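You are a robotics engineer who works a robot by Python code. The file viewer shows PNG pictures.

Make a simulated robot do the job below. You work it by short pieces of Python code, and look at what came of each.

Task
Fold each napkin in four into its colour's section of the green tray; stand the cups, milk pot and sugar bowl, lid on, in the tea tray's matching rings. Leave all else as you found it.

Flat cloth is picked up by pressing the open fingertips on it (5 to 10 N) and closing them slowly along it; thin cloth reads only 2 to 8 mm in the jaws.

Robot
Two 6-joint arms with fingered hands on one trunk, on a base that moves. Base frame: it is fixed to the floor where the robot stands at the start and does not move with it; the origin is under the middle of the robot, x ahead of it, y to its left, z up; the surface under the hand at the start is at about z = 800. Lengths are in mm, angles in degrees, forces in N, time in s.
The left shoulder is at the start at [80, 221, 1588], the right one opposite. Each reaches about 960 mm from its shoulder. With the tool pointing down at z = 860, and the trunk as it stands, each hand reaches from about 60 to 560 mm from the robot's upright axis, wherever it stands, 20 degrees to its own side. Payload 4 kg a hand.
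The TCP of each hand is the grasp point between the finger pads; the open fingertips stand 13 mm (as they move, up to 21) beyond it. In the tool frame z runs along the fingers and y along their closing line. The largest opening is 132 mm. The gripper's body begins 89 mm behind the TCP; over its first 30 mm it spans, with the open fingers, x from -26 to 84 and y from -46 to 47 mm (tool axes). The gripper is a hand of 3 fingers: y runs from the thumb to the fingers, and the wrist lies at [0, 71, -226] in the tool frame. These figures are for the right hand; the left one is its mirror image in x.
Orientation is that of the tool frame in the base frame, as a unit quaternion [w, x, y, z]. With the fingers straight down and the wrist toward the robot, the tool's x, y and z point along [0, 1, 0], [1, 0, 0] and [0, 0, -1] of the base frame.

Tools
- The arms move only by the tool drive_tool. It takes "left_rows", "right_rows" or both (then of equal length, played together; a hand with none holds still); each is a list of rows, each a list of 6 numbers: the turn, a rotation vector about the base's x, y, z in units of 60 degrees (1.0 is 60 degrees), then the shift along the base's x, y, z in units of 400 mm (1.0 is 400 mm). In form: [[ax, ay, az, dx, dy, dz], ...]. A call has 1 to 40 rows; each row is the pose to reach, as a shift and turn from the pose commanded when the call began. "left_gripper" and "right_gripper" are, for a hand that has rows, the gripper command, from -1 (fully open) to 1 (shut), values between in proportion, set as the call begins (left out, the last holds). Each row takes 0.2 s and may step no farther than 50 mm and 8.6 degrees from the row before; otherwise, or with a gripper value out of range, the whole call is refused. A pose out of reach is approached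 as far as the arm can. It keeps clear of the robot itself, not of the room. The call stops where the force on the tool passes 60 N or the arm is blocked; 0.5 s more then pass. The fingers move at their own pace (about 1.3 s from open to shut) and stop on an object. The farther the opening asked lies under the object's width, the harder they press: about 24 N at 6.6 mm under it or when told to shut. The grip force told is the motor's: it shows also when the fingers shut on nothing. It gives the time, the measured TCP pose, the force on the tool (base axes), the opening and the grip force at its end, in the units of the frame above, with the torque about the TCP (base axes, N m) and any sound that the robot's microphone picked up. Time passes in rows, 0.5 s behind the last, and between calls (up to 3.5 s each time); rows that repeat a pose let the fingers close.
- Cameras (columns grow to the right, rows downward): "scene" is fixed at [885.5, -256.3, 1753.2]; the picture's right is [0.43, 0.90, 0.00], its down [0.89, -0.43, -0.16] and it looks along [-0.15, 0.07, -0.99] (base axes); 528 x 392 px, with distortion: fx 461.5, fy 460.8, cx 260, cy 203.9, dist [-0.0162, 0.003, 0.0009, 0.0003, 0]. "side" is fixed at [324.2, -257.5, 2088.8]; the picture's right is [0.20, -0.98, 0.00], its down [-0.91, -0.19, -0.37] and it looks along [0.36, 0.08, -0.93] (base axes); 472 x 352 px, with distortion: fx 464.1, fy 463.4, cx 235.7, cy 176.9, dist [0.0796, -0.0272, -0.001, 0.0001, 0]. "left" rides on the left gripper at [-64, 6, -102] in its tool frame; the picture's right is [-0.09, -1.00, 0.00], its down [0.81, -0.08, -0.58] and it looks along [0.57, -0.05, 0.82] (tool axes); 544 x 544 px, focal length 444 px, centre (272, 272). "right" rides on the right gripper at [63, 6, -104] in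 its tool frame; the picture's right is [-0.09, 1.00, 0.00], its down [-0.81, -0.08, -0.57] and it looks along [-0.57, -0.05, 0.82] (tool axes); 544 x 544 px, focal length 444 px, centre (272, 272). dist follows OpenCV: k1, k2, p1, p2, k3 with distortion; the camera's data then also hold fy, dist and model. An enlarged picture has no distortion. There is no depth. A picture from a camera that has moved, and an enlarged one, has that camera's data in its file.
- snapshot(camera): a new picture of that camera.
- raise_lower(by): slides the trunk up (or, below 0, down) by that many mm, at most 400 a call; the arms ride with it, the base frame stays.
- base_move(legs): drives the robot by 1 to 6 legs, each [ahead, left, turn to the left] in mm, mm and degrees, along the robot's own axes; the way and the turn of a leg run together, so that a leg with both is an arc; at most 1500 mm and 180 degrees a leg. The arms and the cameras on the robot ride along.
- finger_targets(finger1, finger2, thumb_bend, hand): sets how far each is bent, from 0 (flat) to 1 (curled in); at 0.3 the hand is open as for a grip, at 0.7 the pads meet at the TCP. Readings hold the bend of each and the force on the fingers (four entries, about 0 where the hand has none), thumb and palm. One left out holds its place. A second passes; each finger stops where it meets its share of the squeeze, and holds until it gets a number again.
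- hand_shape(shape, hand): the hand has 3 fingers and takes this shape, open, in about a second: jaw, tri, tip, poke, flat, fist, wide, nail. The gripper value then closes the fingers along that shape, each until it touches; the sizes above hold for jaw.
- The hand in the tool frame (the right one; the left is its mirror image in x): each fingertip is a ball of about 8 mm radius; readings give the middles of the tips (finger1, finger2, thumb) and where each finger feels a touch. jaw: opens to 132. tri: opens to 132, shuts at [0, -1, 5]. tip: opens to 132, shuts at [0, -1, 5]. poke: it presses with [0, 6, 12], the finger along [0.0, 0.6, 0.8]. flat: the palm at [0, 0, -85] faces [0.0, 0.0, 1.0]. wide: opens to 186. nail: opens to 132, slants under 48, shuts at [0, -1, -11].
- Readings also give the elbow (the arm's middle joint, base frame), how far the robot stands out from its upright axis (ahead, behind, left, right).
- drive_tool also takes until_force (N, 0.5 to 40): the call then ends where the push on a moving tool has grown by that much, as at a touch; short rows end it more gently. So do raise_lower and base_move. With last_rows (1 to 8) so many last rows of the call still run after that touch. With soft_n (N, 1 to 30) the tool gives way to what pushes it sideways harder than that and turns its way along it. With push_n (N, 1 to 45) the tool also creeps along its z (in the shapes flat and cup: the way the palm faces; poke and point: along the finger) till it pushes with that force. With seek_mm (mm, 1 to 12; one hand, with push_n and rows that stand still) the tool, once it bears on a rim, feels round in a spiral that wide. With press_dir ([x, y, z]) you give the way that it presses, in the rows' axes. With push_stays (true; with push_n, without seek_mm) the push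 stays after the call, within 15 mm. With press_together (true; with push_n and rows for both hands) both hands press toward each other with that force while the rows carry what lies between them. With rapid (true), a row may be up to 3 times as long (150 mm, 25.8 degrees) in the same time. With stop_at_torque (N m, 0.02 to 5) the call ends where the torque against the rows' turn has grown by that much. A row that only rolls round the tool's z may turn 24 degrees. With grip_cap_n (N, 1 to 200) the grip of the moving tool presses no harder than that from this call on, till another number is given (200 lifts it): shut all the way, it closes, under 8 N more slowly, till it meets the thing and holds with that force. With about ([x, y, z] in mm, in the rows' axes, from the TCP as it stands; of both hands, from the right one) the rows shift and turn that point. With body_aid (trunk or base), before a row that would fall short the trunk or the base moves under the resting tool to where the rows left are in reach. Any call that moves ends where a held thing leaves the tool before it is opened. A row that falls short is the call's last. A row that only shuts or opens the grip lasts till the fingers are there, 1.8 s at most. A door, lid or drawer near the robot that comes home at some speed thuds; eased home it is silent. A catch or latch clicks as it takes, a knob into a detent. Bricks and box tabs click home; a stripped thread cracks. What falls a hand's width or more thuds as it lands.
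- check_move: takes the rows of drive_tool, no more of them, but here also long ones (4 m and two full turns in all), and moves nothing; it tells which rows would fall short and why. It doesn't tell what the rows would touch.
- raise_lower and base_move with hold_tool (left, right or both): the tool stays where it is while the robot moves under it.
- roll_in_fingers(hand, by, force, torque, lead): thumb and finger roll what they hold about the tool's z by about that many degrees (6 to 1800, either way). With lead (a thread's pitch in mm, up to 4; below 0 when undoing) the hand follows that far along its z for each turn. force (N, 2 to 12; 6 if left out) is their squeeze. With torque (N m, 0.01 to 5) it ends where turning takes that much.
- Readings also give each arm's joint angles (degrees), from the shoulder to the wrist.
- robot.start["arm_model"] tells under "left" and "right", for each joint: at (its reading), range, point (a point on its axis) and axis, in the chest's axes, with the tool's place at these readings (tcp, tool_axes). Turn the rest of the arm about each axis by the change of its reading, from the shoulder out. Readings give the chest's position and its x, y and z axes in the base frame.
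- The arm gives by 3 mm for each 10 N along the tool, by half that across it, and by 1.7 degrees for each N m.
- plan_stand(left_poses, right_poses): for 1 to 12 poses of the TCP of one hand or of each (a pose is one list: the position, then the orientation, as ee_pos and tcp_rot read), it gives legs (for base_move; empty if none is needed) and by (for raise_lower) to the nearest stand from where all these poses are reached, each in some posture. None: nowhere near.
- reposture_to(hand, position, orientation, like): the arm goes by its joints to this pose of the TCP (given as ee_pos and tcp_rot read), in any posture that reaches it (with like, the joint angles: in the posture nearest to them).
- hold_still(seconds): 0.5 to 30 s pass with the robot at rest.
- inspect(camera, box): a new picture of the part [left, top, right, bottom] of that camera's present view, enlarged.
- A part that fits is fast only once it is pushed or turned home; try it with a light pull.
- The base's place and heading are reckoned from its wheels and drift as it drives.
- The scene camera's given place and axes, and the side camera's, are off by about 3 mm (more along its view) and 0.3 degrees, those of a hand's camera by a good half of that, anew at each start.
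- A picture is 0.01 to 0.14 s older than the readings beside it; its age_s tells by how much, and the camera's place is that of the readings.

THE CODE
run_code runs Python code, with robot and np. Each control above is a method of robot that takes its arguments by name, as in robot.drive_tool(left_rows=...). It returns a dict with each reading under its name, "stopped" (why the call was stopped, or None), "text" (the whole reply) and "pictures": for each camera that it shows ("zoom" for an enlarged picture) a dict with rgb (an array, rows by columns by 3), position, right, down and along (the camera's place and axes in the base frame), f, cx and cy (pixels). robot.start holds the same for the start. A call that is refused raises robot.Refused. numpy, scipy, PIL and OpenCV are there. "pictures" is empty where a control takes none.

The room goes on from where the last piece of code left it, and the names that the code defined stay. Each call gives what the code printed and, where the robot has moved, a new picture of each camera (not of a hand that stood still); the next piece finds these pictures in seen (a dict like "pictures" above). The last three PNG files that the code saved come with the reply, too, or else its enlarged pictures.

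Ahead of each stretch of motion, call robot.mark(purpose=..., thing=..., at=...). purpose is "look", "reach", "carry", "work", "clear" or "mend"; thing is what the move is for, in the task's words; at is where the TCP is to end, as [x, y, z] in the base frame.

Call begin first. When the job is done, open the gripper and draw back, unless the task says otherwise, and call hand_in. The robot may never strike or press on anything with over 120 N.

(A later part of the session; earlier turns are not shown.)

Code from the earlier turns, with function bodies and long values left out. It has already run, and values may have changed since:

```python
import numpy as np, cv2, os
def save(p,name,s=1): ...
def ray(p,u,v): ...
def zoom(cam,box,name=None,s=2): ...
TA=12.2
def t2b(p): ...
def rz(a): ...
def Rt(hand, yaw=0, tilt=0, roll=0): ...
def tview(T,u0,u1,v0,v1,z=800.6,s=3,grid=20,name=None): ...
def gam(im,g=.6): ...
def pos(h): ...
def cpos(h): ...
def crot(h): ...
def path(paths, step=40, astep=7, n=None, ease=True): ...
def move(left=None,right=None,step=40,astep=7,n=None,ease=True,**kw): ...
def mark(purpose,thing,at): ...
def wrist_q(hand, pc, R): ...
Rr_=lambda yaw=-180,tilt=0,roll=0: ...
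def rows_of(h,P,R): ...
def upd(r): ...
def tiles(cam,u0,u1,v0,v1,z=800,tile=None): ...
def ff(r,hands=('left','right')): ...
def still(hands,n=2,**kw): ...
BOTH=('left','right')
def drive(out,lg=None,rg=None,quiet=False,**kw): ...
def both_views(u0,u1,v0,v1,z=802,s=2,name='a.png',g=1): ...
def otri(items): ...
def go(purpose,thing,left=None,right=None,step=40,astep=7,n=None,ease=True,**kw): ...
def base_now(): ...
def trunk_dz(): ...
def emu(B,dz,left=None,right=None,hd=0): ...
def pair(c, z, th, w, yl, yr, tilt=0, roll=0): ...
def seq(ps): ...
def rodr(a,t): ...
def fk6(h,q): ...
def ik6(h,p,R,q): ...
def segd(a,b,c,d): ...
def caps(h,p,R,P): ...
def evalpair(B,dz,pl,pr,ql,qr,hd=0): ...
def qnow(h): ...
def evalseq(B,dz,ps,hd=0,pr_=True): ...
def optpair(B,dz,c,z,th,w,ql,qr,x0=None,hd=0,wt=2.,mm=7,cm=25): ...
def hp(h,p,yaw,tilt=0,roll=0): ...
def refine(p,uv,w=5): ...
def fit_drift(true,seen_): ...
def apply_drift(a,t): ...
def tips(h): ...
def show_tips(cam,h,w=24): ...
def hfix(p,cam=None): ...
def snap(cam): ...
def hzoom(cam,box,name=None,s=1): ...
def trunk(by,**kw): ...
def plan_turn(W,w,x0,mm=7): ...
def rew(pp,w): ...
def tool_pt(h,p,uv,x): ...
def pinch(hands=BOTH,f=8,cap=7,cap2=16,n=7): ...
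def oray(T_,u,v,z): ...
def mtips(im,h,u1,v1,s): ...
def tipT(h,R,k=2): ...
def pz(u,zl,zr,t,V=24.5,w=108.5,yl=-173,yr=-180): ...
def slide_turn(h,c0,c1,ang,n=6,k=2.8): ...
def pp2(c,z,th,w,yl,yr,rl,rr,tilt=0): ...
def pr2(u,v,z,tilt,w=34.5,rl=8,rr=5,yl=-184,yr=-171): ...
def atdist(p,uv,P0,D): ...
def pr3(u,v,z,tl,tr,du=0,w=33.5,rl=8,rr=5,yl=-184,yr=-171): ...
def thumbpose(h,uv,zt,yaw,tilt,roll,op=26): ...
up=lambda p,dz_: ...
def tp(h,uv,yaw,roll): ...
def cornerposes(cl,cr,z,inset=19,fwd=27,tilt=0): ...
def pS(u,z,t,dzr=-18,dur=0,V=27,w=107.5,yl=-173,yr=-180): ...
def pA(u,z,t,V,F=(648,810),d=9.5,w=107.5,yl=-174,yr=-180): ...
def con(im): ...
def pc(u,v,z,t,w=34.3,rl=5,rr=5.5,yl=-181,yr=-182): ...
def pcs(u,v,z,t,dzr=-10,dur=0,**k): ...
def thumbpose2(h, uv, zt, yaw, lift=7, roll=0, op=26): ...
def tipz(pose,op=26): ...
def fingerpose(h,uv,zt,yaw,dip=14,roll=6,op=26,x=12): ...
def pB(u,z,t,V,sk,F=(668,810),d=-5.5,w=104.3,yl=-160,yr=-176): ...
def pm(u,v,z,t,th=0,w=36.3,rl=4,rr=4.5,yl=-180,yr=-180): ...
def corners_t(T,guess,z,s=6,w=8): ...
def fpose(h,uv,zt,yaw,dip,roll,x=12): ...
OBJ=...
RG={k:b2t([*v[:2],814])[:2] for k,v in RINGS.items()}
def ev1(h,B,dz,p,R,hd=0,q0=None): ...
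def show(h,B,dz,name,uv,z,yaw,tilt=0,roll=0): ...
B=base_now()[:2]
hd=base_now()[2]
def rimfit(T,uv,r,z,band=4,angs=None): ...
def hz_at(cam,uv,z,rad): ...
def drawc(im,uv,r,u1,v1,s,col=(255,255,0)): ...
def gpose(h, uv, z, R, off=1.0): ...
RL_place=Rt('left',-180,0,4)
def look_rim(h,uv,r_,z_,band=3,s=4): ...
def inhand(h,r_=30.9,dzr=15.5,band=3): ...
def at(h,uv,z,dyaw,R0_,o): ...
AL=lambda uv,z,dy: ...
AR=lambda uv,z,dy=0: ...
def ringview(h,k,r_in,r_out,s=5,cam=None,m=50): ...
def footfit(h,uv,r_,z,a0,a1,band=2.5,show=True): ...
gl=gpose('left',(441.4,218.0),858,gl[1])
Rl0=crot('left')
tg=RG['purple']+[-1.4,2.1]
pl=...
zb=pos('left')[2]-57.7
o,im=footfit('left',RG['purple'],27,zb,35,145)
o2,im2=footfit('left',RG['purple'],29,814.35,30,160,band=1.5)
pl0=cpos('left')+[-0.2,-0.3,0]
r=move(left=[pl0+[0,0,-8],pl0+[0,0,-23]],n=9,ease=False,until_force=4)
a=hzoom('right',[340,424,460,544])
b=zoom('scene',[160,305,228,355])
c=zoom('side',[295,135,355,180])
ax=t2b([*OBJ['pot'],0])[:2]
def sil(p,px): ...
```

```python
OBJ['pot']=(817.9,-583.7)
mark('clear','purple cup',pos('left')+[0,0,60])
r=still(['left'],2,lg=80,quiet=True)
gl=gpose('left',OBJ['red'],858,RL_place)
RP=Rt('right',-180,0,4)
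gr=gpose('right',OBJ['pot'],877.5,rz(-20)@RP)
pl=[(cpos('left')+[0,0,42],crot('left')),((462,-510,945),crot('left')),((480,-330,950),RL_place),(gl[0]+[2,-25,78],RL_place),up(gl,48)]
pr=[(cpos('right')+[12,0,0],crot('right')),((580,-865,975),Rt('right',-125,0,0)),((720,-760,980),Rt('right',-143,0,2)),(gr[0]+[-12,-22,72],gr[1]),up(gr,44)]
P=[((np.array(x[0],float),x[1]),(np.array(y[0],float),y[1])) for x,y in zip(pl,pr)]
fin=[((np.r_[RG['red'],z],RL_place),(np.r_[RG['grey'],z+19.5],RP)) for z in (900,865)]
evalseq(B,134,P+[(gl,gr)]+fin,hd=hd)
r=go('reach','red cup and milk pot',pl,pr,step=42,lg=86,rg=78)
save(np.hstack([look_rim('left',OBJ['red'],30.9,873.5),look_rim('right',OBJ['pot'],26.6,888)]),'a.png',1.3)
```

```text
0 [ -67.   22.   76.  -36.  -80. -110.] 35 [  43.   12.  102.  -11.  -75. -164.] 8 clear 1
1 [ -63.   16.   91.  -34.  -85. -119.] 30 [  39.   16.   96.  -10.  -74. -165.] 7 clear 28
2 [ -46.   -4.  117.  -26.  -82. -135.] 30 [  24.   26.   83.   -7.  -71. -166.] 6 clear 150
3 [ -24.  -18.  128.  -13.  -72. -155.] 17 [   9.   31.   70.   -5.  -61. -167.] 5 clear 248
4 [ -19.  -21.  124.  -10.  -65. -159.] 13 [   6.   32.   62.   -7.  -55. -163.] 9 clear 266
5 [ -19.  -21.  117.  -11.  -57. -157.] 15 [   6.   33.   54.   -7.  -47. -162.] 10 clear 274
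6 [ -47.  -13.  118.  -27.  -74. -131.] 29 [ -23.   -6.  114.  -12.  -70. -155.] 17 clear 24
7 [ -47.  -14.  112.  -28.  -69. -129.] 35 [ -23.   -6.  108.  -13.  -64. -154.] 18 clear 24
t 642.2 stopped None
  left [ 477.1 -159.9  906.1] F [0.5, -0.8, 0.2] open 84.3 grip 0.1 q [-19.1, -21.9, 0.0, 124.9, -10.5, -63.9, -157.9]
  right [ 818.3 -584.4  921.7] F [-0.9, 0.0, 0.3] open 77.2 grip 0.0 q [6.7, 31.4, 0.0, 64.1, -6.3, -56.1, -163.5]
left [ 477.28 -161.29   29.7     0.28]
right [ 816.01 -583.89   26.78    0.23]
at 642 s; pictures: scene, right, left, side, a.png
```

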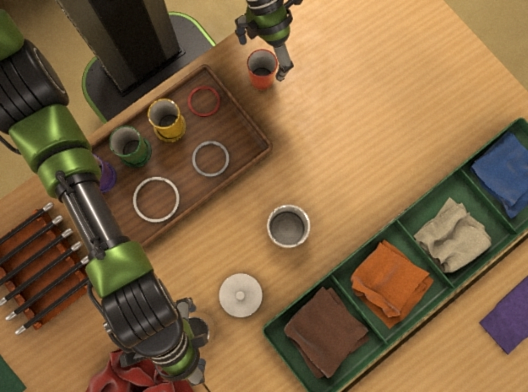

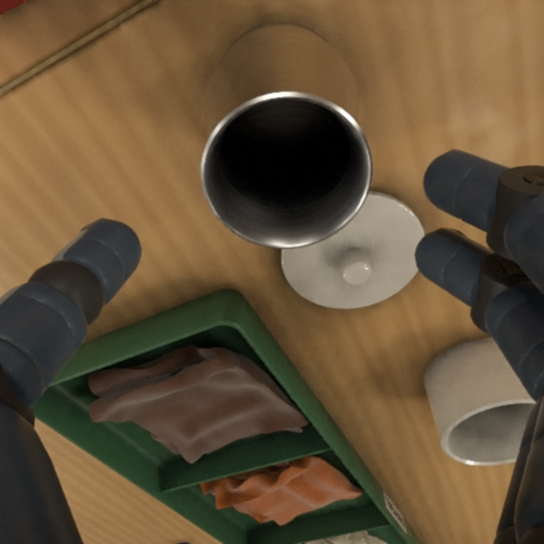

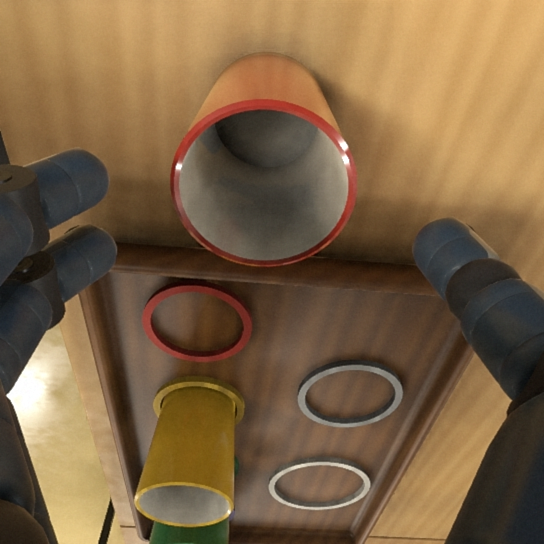

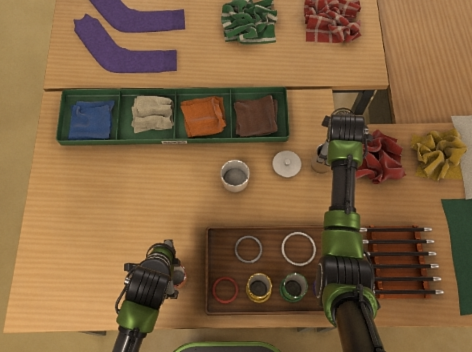

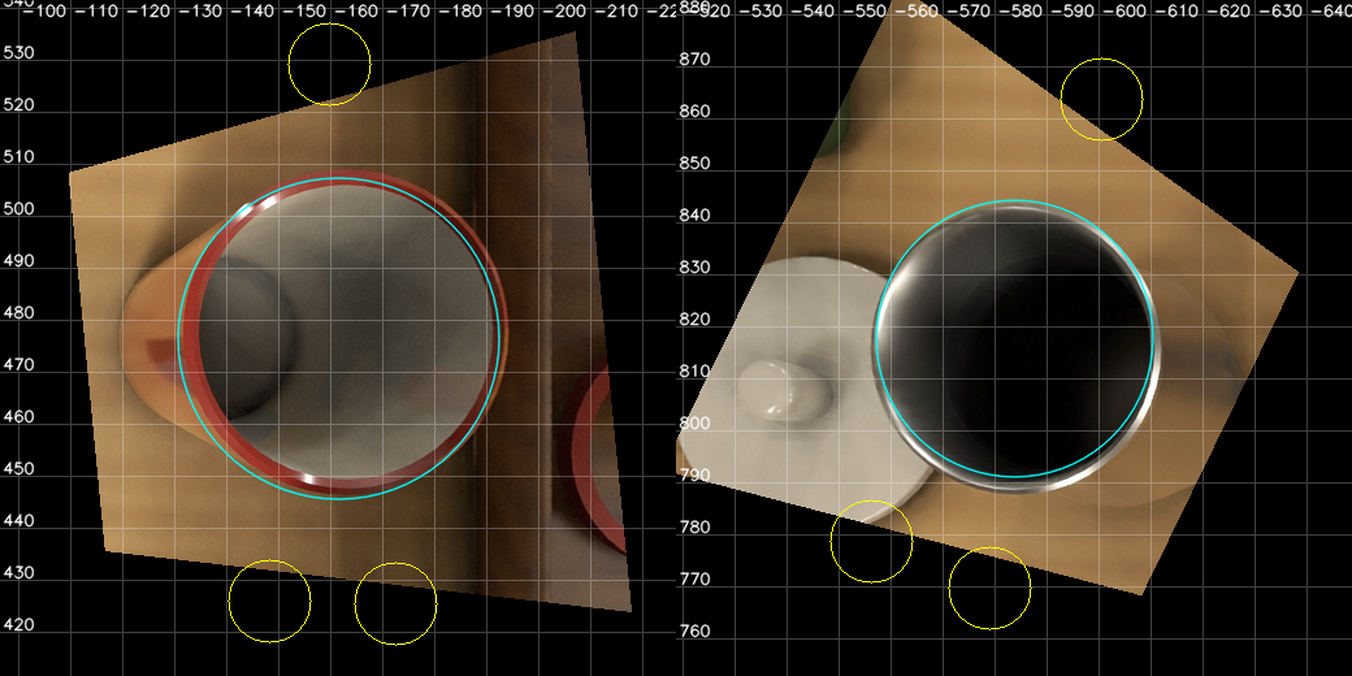

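```python
gl=gpose('left',(477.6,-162.4),858,gl[1]);gr=gpose('right',(816.3,-584.1),877.5,gr[1])
r=go('reach','red cup and milk pot',[gl],[gr],step=20,quiet=True)
r=still(BOTH,3,lg=40,rg=30,grip_cap_n=12);ff(r)
assert r['left_opening']>45 and r['right_opening']>38 and min(r['left_grip_force'],r['right_grip_force'])>8
Rl0=crot('left');Rr0=crot('right');tl=RG['red']+[-1.4,2.1];tr=RG['grey']+[-1.5,-0.3]
pl=[(cpos('left')+[0,0,26],Rl0),((470,-190,908),Rl0),((452,-270,910),Rl0),((*tl,899),Rl0),((*tl,884),Rl0)]
pr=[(cpos('right')+[0,0,28],Rr0),((760,-545,935),rz(4)@Rr0),((610,-405,936),rz(16)@Rr0),((*tr,919),rz(20)@Rr0),((*tr,903.5),rz(20)@Rr0)]
r=go('carry','red cup and milk pot',pl,pr,step=38);ff(r)
ims=[]
for h,k,rf,ri,hb,a0,a1 in(('left','red',27,29,57.7,35,145),('right','grey',30.7,32.9,77.3,215,325)):
    zb=pos(h)[2]-hb
    o,im=footfit(h,RG[k],rf,zb,a0,a1);o2,im2=footfit(h,RG[k],ri,814.35,a0-5,a1+15,band=1.5)
    print(k,'foot',o,'ring',o2,'tcp',pos(h));ims+= [im,im2]
save(gam(np.hstack(ims),.8),'a.png')
```

```text
t 645.1 stopped None
  left [ 478.7 -160.3  858.2] F [-0.5, -0.3, -1.0] open 52.7 grip 11.9 q [-19.1, -21.9, 0.0, 117.0, -11.3, -56.1, -156.2]
  right [ 817.3 -585.   877.4] F [-0.2, -0.1, 0.2] open 44.0 grip 11.9 q [6.7, 32.0, 0.0, 55.7, -6.9, -48.4, -162.5]
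   left fingers [5.2, 5.8, 0.1, 0.0, 11.0, 0.0] tips [[-11.9, 33.2, 5.7], [11.7, 35.4, 4.8], [0.1, -34.2, 3.0]] tq [0.08, -0.1, 0.01]
   right fingers [5.5, 5.3, 0.0, 0.1, 11.2, 0.0] tips [[12.1, 30.9, 4.8], [-12.0, 30.4, 4.9], [0.5, -29.3, 4.1]] tq [0.01, -0.05, 0.0]
t 648.6 stopped None
  left [ 444.3 -290.8  884.2] F [-0.3, -0.2, -1.4] open 52.7 grip 12.4 q [-46.9, -14.8, 0.0, 115.8, -26.9, -70.9, -129.8]
  right [ 554.3 -359.7  903.6] F [-0.2, 0.4, -0.8] open 43.7 grip 11.9 q [-23.5, -6.9, 0.0, 112.1, -12.7, -67.1, -154.4]
   left fingers [5.2, 6.0, 0.0, 0.0, 11.0, 0.0] tips [[-11.9, 33.2, 5.7], [11.7, 35.4, 4.8], [-0.4, -33.3, 4.3]] tq [0.03, -0.07, 0.0]
   right fingers [5.3, 5.5, 0.0, 0.0, 10.7, 0.1] tips [[12.5, 29.6, 5.3], [-12.0, 30.4, 4.9], [0.5, -29.3, 4.1]] tq [-0.06, -0.02, -0.01]
red foot [ 444.07 -293.49   27.26    0.03] ring [ 445.82 -293.32   28.4     0.07] tcp [ 444.31 -290.77  884.2 ]
grey foot [ 554.74 -358.19   31.41    0.  ] ring [ 555.65 -359.14   32.63    0.01] tcp [ 554.31 -359.73  903.6 ]
at 649 s; pictures: scene, right, left, side, a.png
```

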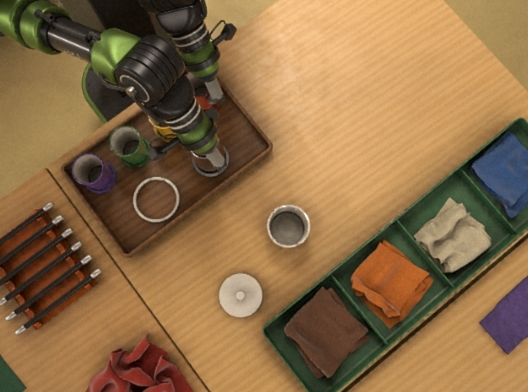

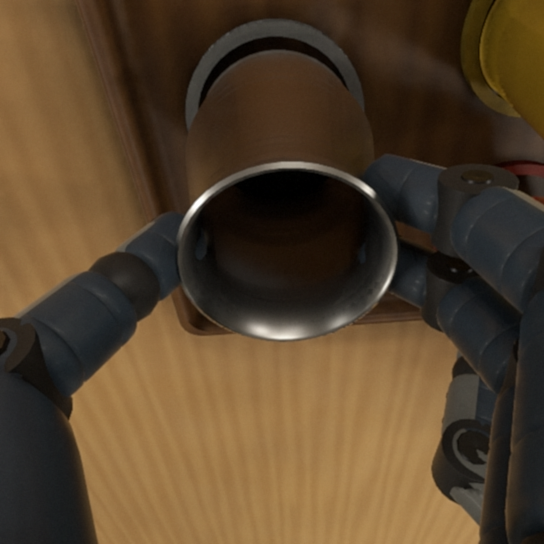

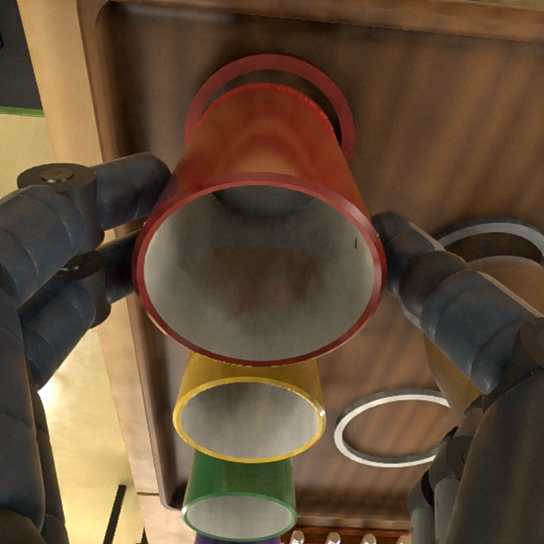

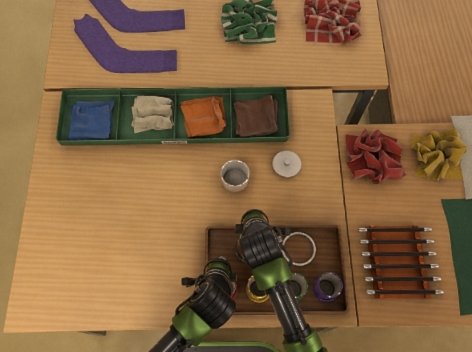

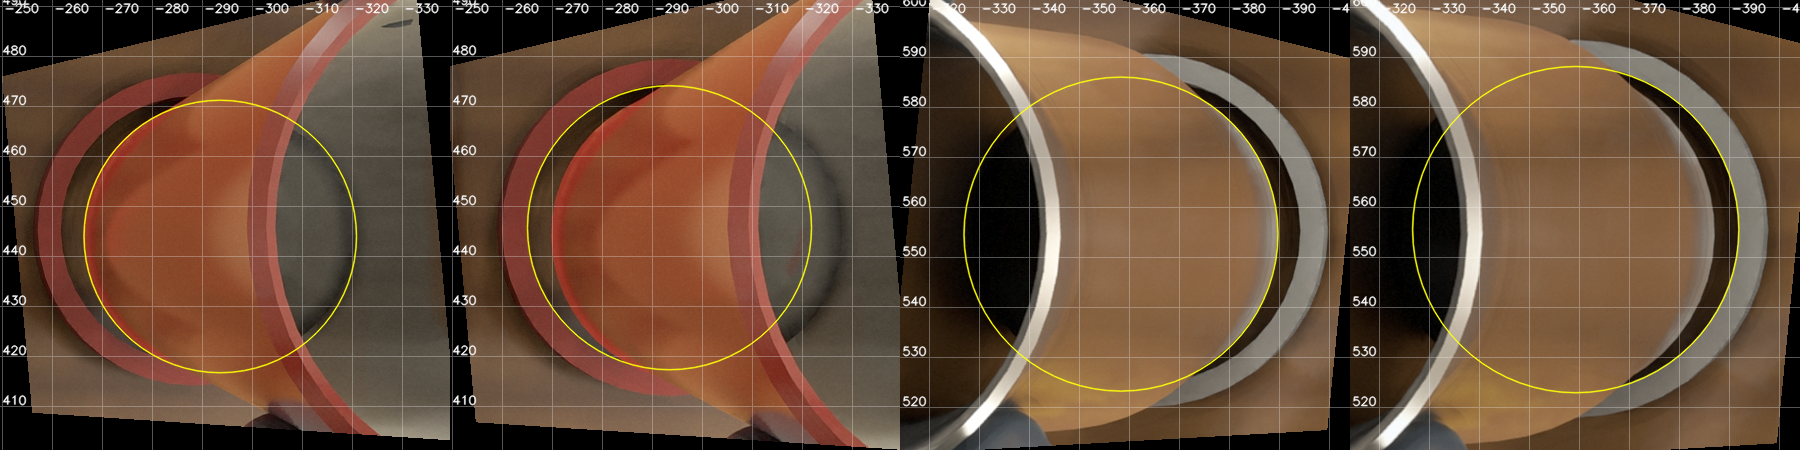

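```python
mark('carry','red cup and milk pot',(*RG['red'],865))
pl0=cpos('left')+[1.7,-0.3,0];pr0=cpos('right')+[0.9,-0.6,0]
r=move(left=[pl0+[0,0,-8],pl0+[0,0,-23]],right=[pr0+[0,0,-8],pr0+[0,0,-23]],n=9,ease=False,until_force=4);ff(r)
pl_=snap('left');pr_=snap('right');save(gam(np.hstack([pl_['rgb'],pr_['rgb']]),.7),'a.png',1.3)
```

```text
t 651.0 stopped stopped in row 9 (left hand): the force on the tool changed by as much as was asked; the commanded pose now lies on the row's line, as far along as the tool got
  left [ 446.4 -290.8  866.2] F [0.0, -1.5, 0.6] open 52.4 grip 12.0 q [-46.5, -14.7, 0.0, 112.8, -27.2, -68.1, -128.6]
  right [ 556.2 -360.5  885.7] F [-0.6, 0.7, -0.4] open 43.7 grip 12.3 q [-23.3, -7.1, 0.0, 109.2, -12.8, -64.1, -154.0]
   left fingers [5.8, 6.3, 0.0, 0.1, 11.4, 0.1] tips [[-11.9, 33.2, 5.7], [11.7, 35.4, 4.8], [-0.4, -33.3, 4.3]] tq [0.16, 0.05, 0.02]
   right fingers [5.9, 5.9, 0.0, 0.0, 11.2, 0.1] tips [[12.5, 29.6, 5.3], [-12.0, 30.4, 4.9], [0.5, -29.3, 4.1]] tq [-0.06, -0.08, -0.04]
at 651 s; pictures: scene, right, left, side, a.png
```

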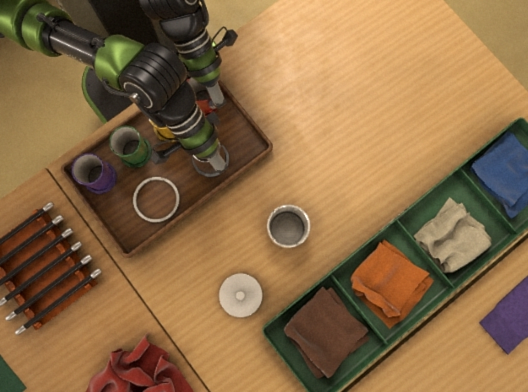

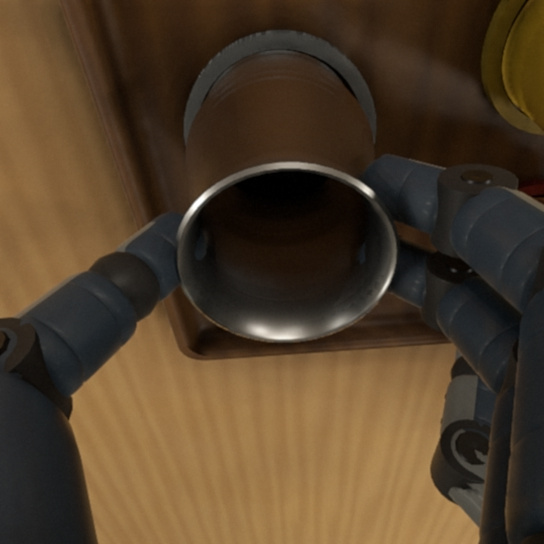

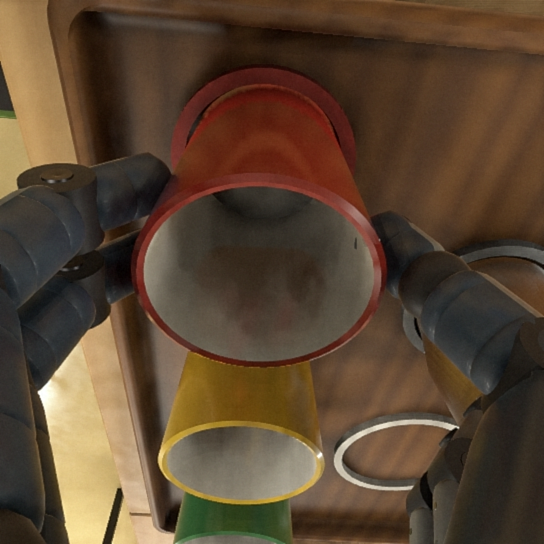

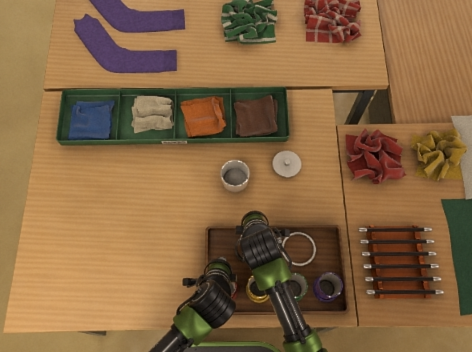

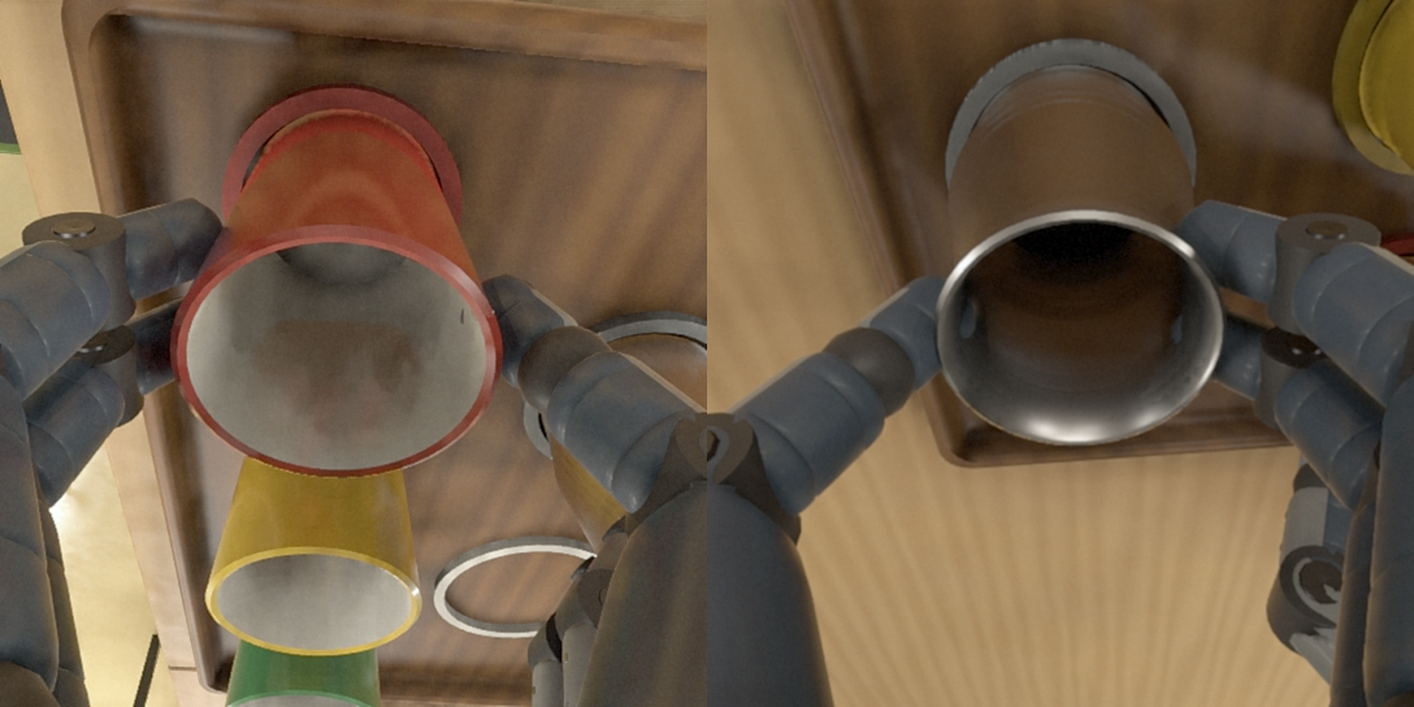

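```python
mark('clear','red cup and milk pot',pos('left')+[0,0,60])
r=still(BOTH,2,lg=78,rg=68,quiet=True)
RB=Rt('right',-126,0,0)
gr=gpose('right',OBJ['bowl'],842.5,Rt('right',-146,0,0))
pl=[(cpos('left')+[0,0,40],crot('left')),((455,-240,945),crot('left')),((465,-100,955),Rt('left',-168,0,2)),((470,-20,955),Rt('left',-158,0,0))]
pr=[(cpos('right')+[0,0,36],crot('right')),((600,-355,945),Rt('right',-174,0,3)),(gr[0]+[-30,-4,80],Rt('right',-150,0,0)),up(gr,46)]
P=[((np.array(x[0],float),x[1]),(np.array(y[0],float),y[1])) for x,y in zip(pl,pr)]
evalseq(B,134,P+[(P[-1][0],gr),(P[-1][0],(np.r_[RG['white'],900],RB)),(P[-1][0],(np.r_[RG['white'],850],RB))],hd=hd)
out=path(dict(left=pl,right=pr),step=40)
c=robot.check_move(**{h+'_rows':rows_of(h,*out[h]) for h in out});assert 'every row' in c['text'],c['text']
k=int(np.argmax(out['right'][0][:,2]>917))+1
mark('reach','sugar bowl',gr[0])
drive({h:(P_[:k],R_[:k]) for h,(P_,R_) in out.items()},quiet=True)
r=drive({h:(P_[k:],R_[k:]) for h,(P_,R_) in out.items()},rg=108)
save(look_rim('right',OBJ['bowl'],42,856),'a.png',1.3)
```

```text
0 [ -46.  -14.  119.  -26.  -74. -133.] 28 [ -23.   -5.  114.  -12.  -71. -155.] 17 clear 26
1 [ -37.  -17.  128.  -20.  -76. -144.] 19 [ -23.    2.  109.  -16.  -76. -151.] 21 clear 63
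2 [ -10.  -23.  134.  -13.  -74. -158.] 13 [ -23.   27.   71.  -32.  -75. -125.] 40 clear 175
3 [   5.  -22.  133.  -11.  -74. -164.] 8 [ -23.   34.   54.  -35.  -68. -116.] 47 clear 233
4 [   5.  -22.  133.  -11.  -74. -164.] 8 [ -23.   37.   42.  -38.  -60. -109.] 40 clear 234
5 [   5.  -22.  133.  -11.  -74. -164.] 8 [ -11.   -5.  110.  -36.  -86. -119.] 29 clear 290
6 [   5.  -22.  133.  -11.  -74. -164.] 8 [ -11.   -5.  102.  -36.  -80. -114.] 35 clear 300
t 656.6 stopped None
  left [470.1 -20.4 954.7] F [0.3, -1.0, 0.2] open 76.6 grip 0.0 q [4.8, -22.8, 0.0, 133.9, -11.8, -72.4, -162.7]
  right [ 769.8 -322.9  888.6] F [-1.3, 0.2, -0.8] open 107.6 grip 0.1 q [-23.0, 32.4, 0.0, 56.9, -35.2, -68.2, -116.2]
right [ 767.56 -324.92   41.53    0.08]
at 657 s; pictures: scene, right, left, side, a.png
```

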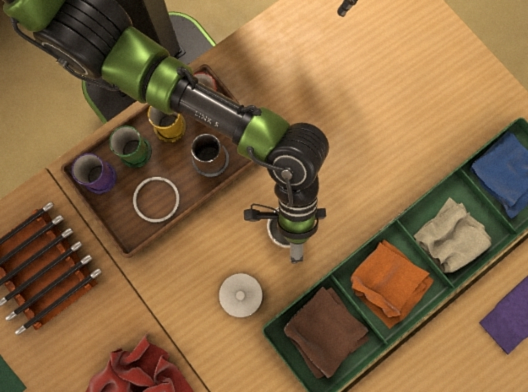

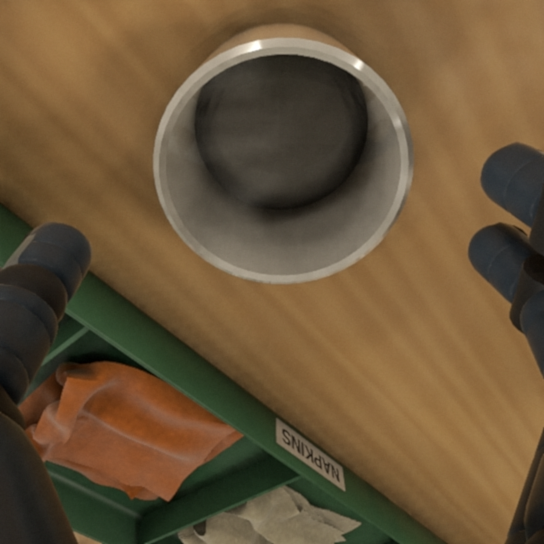

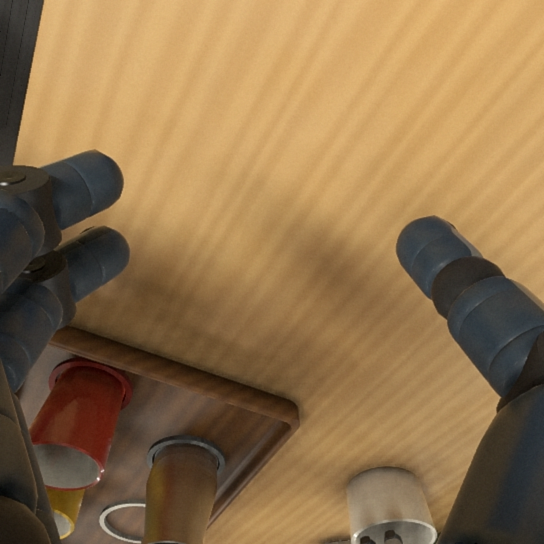

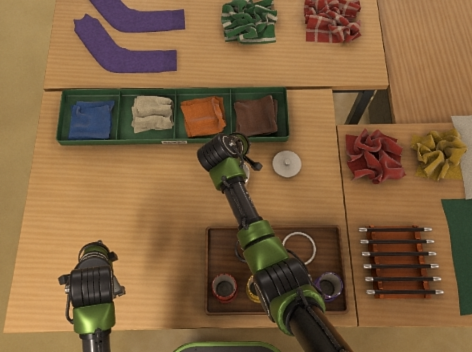

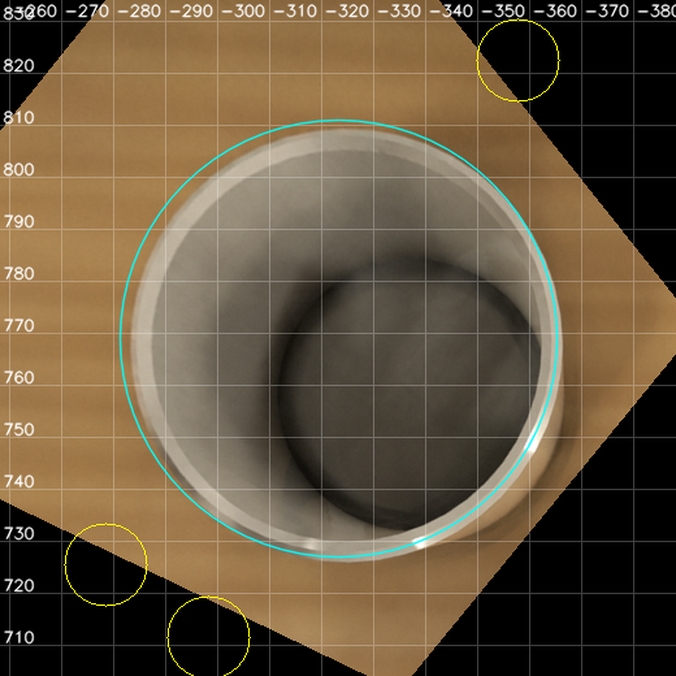

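```python
gr=gpose('right',(768.0,-324.3),842.5,gr[1],off=0.7)
r=go('reach','sugar bowl',right=[gr],step=20,quiet=True)
r=still(['right'],3,rg=60,grip_cap_n=13);ff(r,['right'])
assert r['right_opening']>68 and r['right_grip_force']>8
Rr0=crot('right');tr=RG['white']+[-0.5,-0.7]
pr=[(cpos('right')+[0,0,26],Rr0),((735,-410,892),rz(-7)@Rr0),((640,-492,893),rz(-18)@Rr0),((*(tr+[6,0]),884),rz(-21)@Rr0),((*tr,868),rz(-21)@Rr0)]
r=go('carry','sugar bowl',right=pr,step=36);ff(r,['right'])
zb=pos('right')[2]-42
o,im=footfit('right',RG['white'],40,zb,175,270,band=3);o2,im2=footfit('right',RG['white'],41.8,814.35,170,280,band=2)
print('foot',o,'ring',o2,'tcp',pos('right'))
pr_=snap('right');u,v=RG['white']
o3=rimfit([pr_],(u,v),41.8,pos('right')[2]+13);print('rim',o3)
save(gam(np.hstack([im,im2]),.8),'a.png',1.5)
T=tiles('scene',u-60,u+60,v-60,v+60,z=814,tile=70);T2=tiles('side',u-60,u+60,v-60,v+60,z=814,tile=70)
save(gam(np.hstack([drawc(tview(t,u-60,u+60,v-60,v+60,zb,5,10),(u,v),40,u+60,v+60,5) for t in(T,T2)]),.8),'b.png')
```

```text
t 659.4 stopped None
  right [ 768.3 -323.8  841.6] F [-0.3, 0.0, -0.7] open 73.8 grip 13.2 q [-22.9, 34.3, 0.0, 45.7, -37.7, -60.7, -110.1]
   right fingers [6.7, 6.5, 0.0, 0.0, 13.2, 0.0] tips [[12.0, 46.0, 5.1], [-12.0, 45.1, 5.1], [0.4, -46.0, 3.2]] tq [-0.02, -0.09, 0.02]
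t 662.4 stopped None
  right [ 555.8 -499.4  867.8] F [-1.2, -0.1, -2.7] open 73.8 grip 12.8 q [-11.2, -6.2, 0.0, 105.4, -36.2, -81.7, -114.4]
   right fingers [6.9, 6.4, 0.1, 0.0, 12.8, 0.0] tips [[12.0, 46.0, 5.1], [-12.0, 45.1, 5.1], [0.4, -46.0, 3.2]] tq [-0.04, -0.15, 0.03]
foot [ 555.96 -499.54   40.87    0.03] ring [ 560.23 -497.16   44.      0.09] tcp [ 555.83 -499.41  867.8 ]
rim [ 554.86 -499.88   42.09    0.18]
at 662 s; pictures: scene, right, side, a.png, b.png
```

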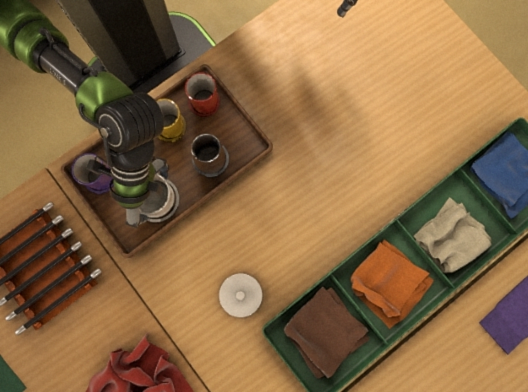

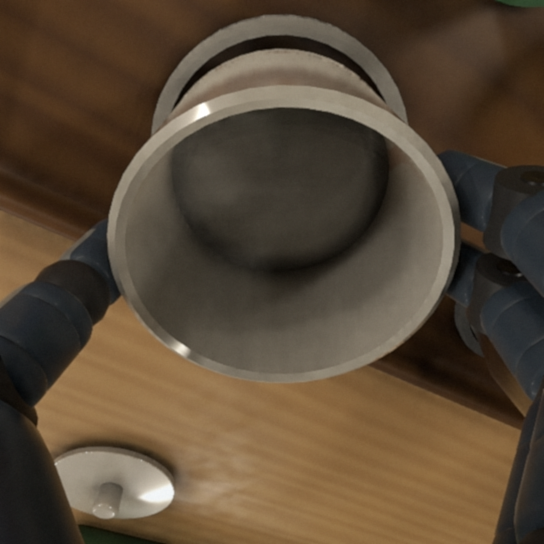

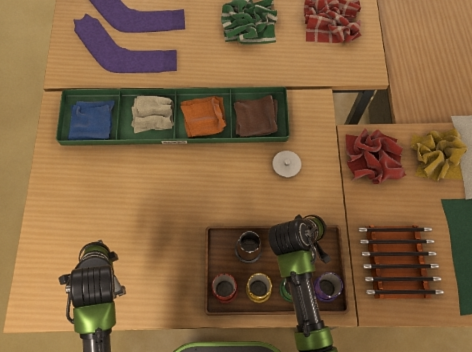

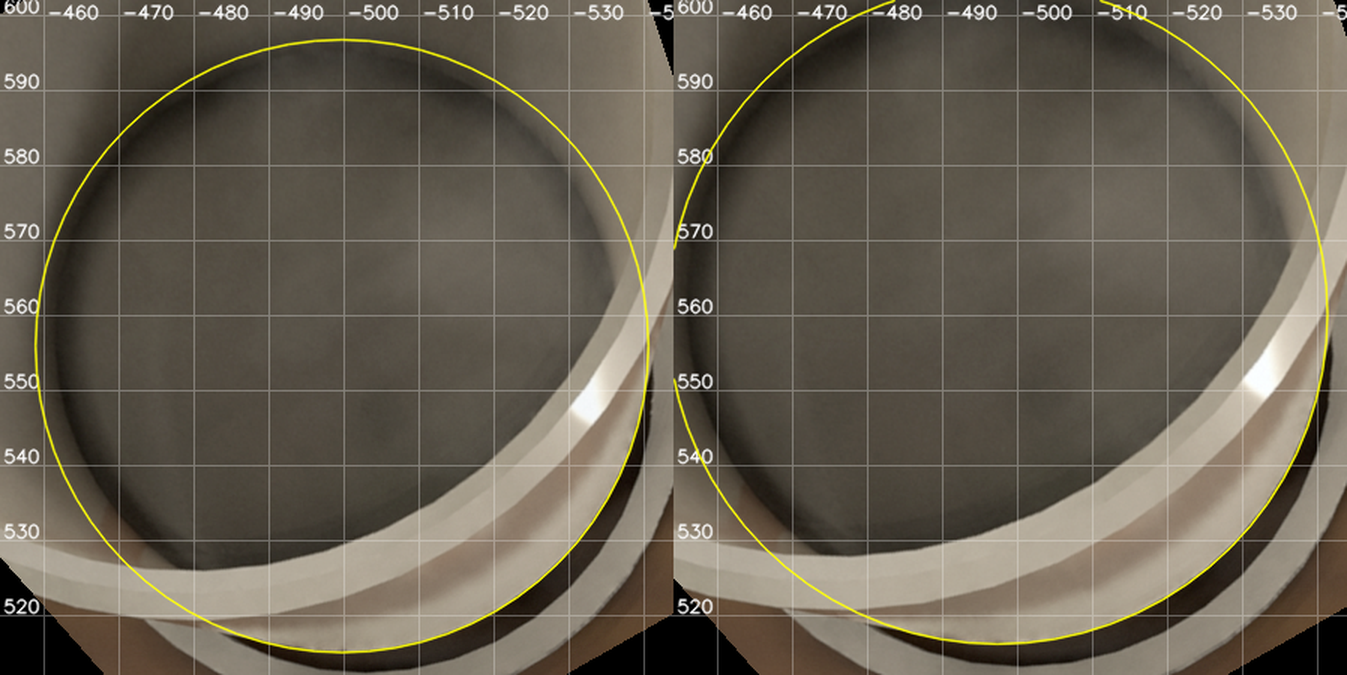

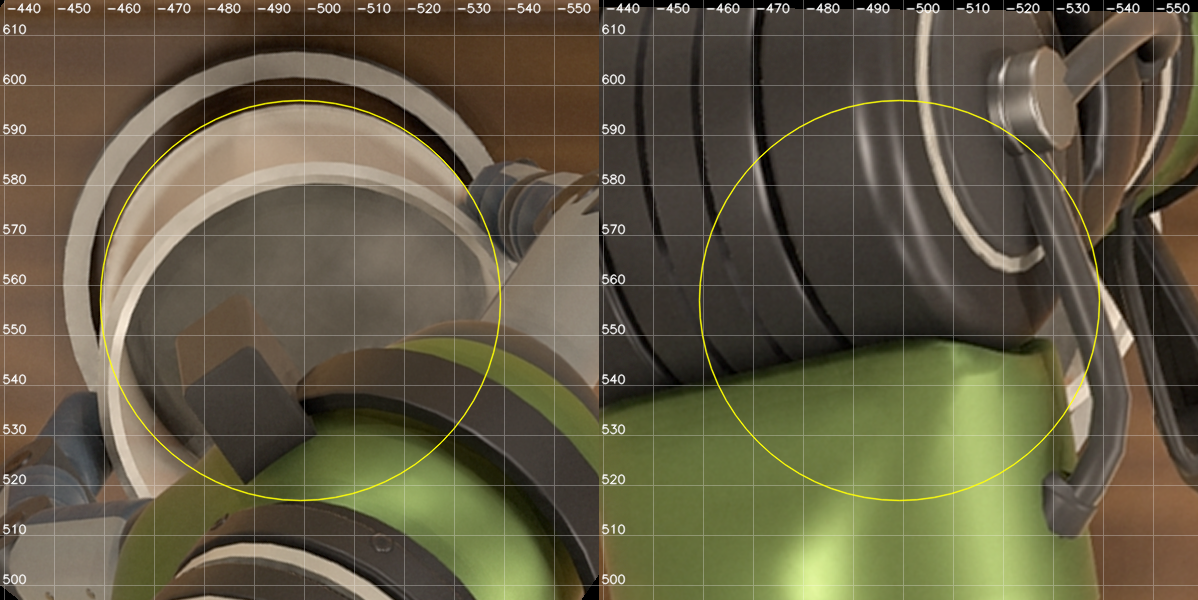

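```python
u,v=RG['white'];zb=pos('right')[2]-41
o2,im2=footfit('right',(u-0.8,v),47,814.35,170,275,band=1.5);print('ring outer (hand)',o2)
o2,im2=footfit('right',(u-0.8,v),41.8,814.35,185,265,band=1.0);print('ring inner (hand)',o2)
o,im=footfit('right',(556,-499.5),40.5,zb,175,270,band=1.5);print('foot (hand)',o)
print('foot (scene)',rimfit(T,(556,-499.7),40.3,zb,band=1.2,angs=np.arange(-45,85,2)+TA),'ring (scene)',rimfit(T,(u,v),41.8,814.35,band=1,angs=np.arange(-35,80,2)+TA))
```

```text
ring outer (hand) [ 553.91 -501.     45.9     0.08]
ring inner (hand) [ 554.31 -500.64   41.09    0.05]
foot (hand) [ 555.51 -499.94   40.44    0.03]
foot (scene) [ 556.29 -499.46   40.08    0.05] ring (scene) [ 557.07 -498.86   41.84    0.02]
at 662 s; pictures: 2247_zoom.png, 2249_zoom.png, 2251_zoom.png
```

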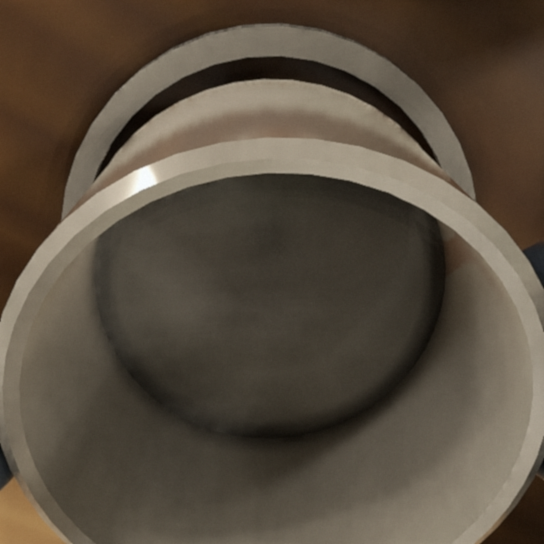

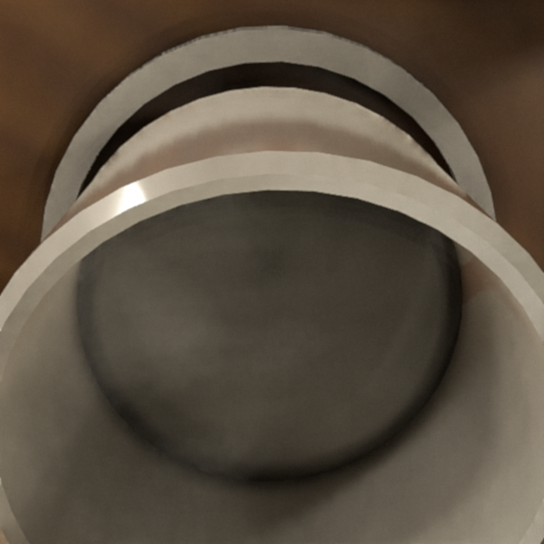

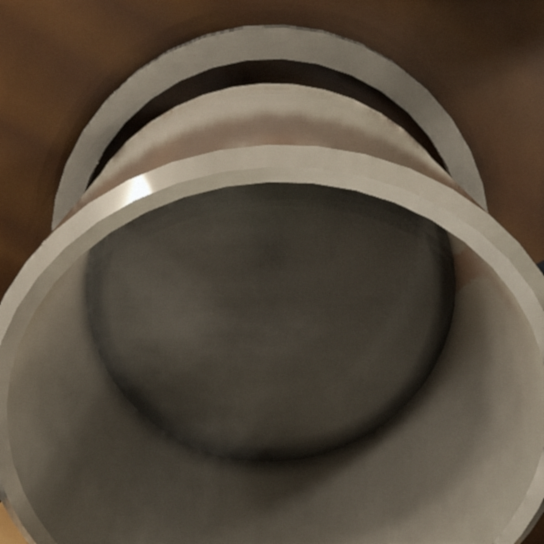

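```python
mark('carry','sugar bowl',(*RG['white'],849))
pr0=cpos('right')+[0.3,0.2,0]
r=move(right=[pr0+[0,0,-8],pr0+[0,0,-23]],n=9,ease=False,until_force=4);ff(r,['right'])
a=hzoom('right',[30,400,190,544]);b=zoom('scene',[210,273,272,319]);c=zoom('side',[265,147,310,181])
save(gam(np.hstack([a['rgb'],cv2.resize(b['rgb'],(int(b['rgb'].shape[1]*a['rgb'].shape[0]/b['rgb'].shape[0]),a['rgb'].shape[0]))]),.9),'a.png',1.2);save(gam(c['rgb'],.9),'b.png',1.6)
```

```text
t 665.0 stopped stopped in row 9 (right hand): the force on the tool changed by as much as was asked; the commanded pose now lies on the row's line, as far along as the tool got
  right [ 556.5 -499.3  849.4] F [1.3, 0.3, -0.4] open 73.5 grip 13.4 q [-11.1, -6.1, 0.0, 102.3, -36.4, -79.2, -112.6]
   right fingers [7.1, 6.6, 0.1, 0.1, 13.6, 0.1] tips [[12.0, 46.0, 5.1], [-12.0, 45.1, 5.1], [0.4, -46.0, 3.2]] tq [-0.02, 0.16, -0.01]
at 665 s; pictures: scene, right, side, a.png, b.png
```

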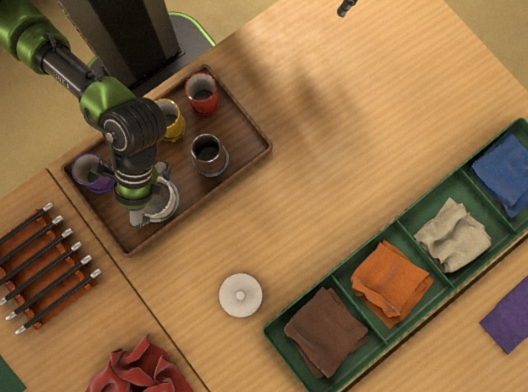

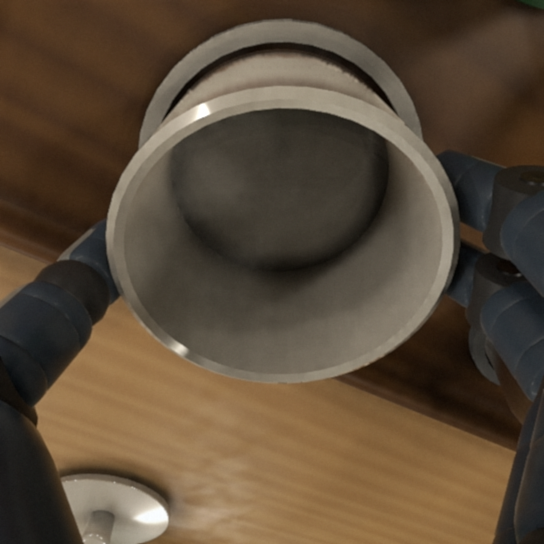

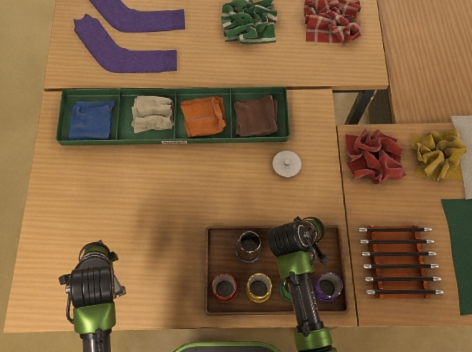

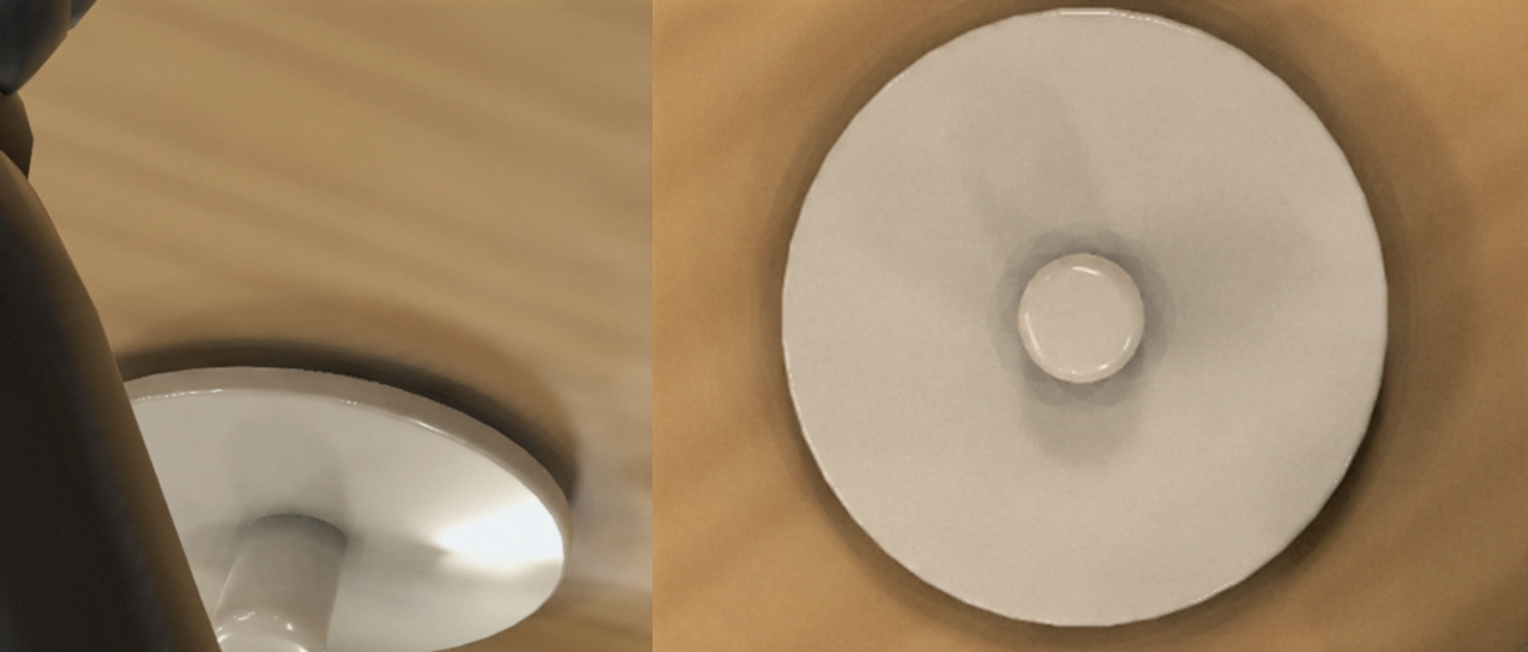

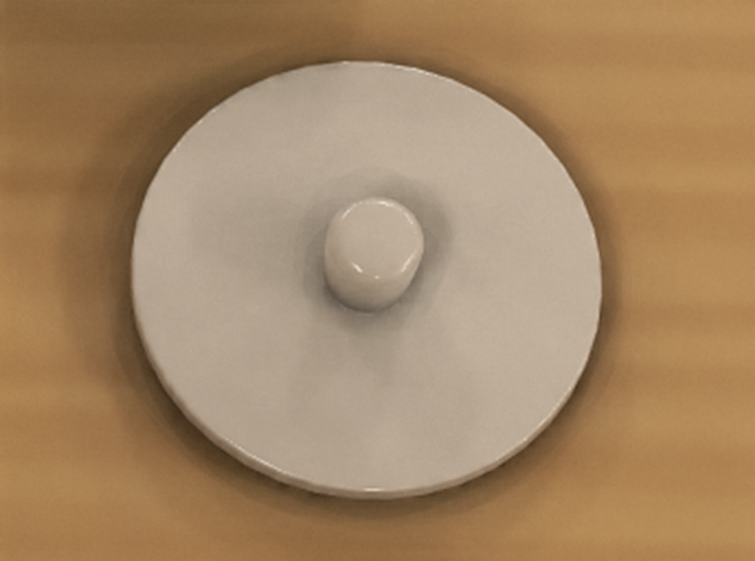

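```python
mark('clear','sugar bowl',pos('right')+[0,0,50])
r=still(['right'],2,rg=100,quiet=True)
RLID=Rt('right',-158,0,0)
gr=gpose('right',(816.0,-481.0),824.5,RLID,off=2.5)
pr=[(cpos('right')+[0,0,42],crot('right')),((610,-498,915),Rt('right',-133,0,0)),(gr[0]+[-45,-2,66],Rt('right',-154,0,0)),up(gr,26)]
cl=(cpos('left'),crot('left'))
evalseq(B,134,[(cl,(np.array(y[0],float),y[1])) for y in pr]+[(cl,gr)],hd=hd)
out=path(dict(right=pr),step=40)
c=robot.check_move(right_rows=rows_of('right',*out['right']));assert 'every row' in c['text'],c['text']
k=int(np.argmax(out['right'][0][:,2]>890))+1
mark('reach','lid of the sugar bowl',gr[0])
drive({h:(P_[:k],R_[:k]) for h,(P_,R_) in out.items()},quiet=True)
r=drive({h:(P_[k:],R_[k:]) for h,(P_,R_) in out.items()},rg=38)
pr_=snap('right');print('disc',rimfit([pr_],(816,-481),42.9,809.5,band=3))
kn=hz_at('right',(816,-481),824.5,24);print('knob',rimfit([kn],(816,-481),8.5,824.5,band=2.5))
save(np.hstack([look_rim('right',(816,-481),42.9,809.5),mtips(drawc(tview([pr_],783.5,848.5,-513.5,-448.5,824.5,8,10),(816,-481),8.7,848.5,-448.5,8),'right',848.5,-448.5,8)]),'a.png',1.3)
```

```text
0 [   5.  -22.  133.  -11.  -74. -164.] 8 [ -11.   -5.  108.  -36.  -85. -117.] 30 clear 292
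1 [   5.  -22.  133.  -11.  -74. -164.] 8 [  -9.    2.  104.  -32.  -83. -127.] 32 clear 308
2 [   5.  -22.  133.  -11.  -74. -164.] 8 [  -6.   25.   69.  -23.  -61. -143.] 29 clear 315
3 [   5.  -22.  133.  -11.  -74. -164.] 8 [  -5.   36.   45.  -24.  -46. -142.] 30 clear 316
4 [   5.  -22.  133.  -11.  -74. -164.] 8 [  -5.   38.   35.  -27.  -40. -137.] 33 clear 315
t 670.0 stopped None
  right [ 817.9 -481.6  850.4] F [0.2, 0.2, 0.1] open 36.9 grip 0.0 q [-5.5, 34.3, 0.0, 47.2, -23.8, -47.3, -141.7]
disc [ 815.86 -481.65   42.48    0.11]
knob [ 814.31 -483.18    9.3     0.47]
right [ 815.8  -481.57   42.5     0.11]
at 670 s; pictures: scene, right, side, a.png
```

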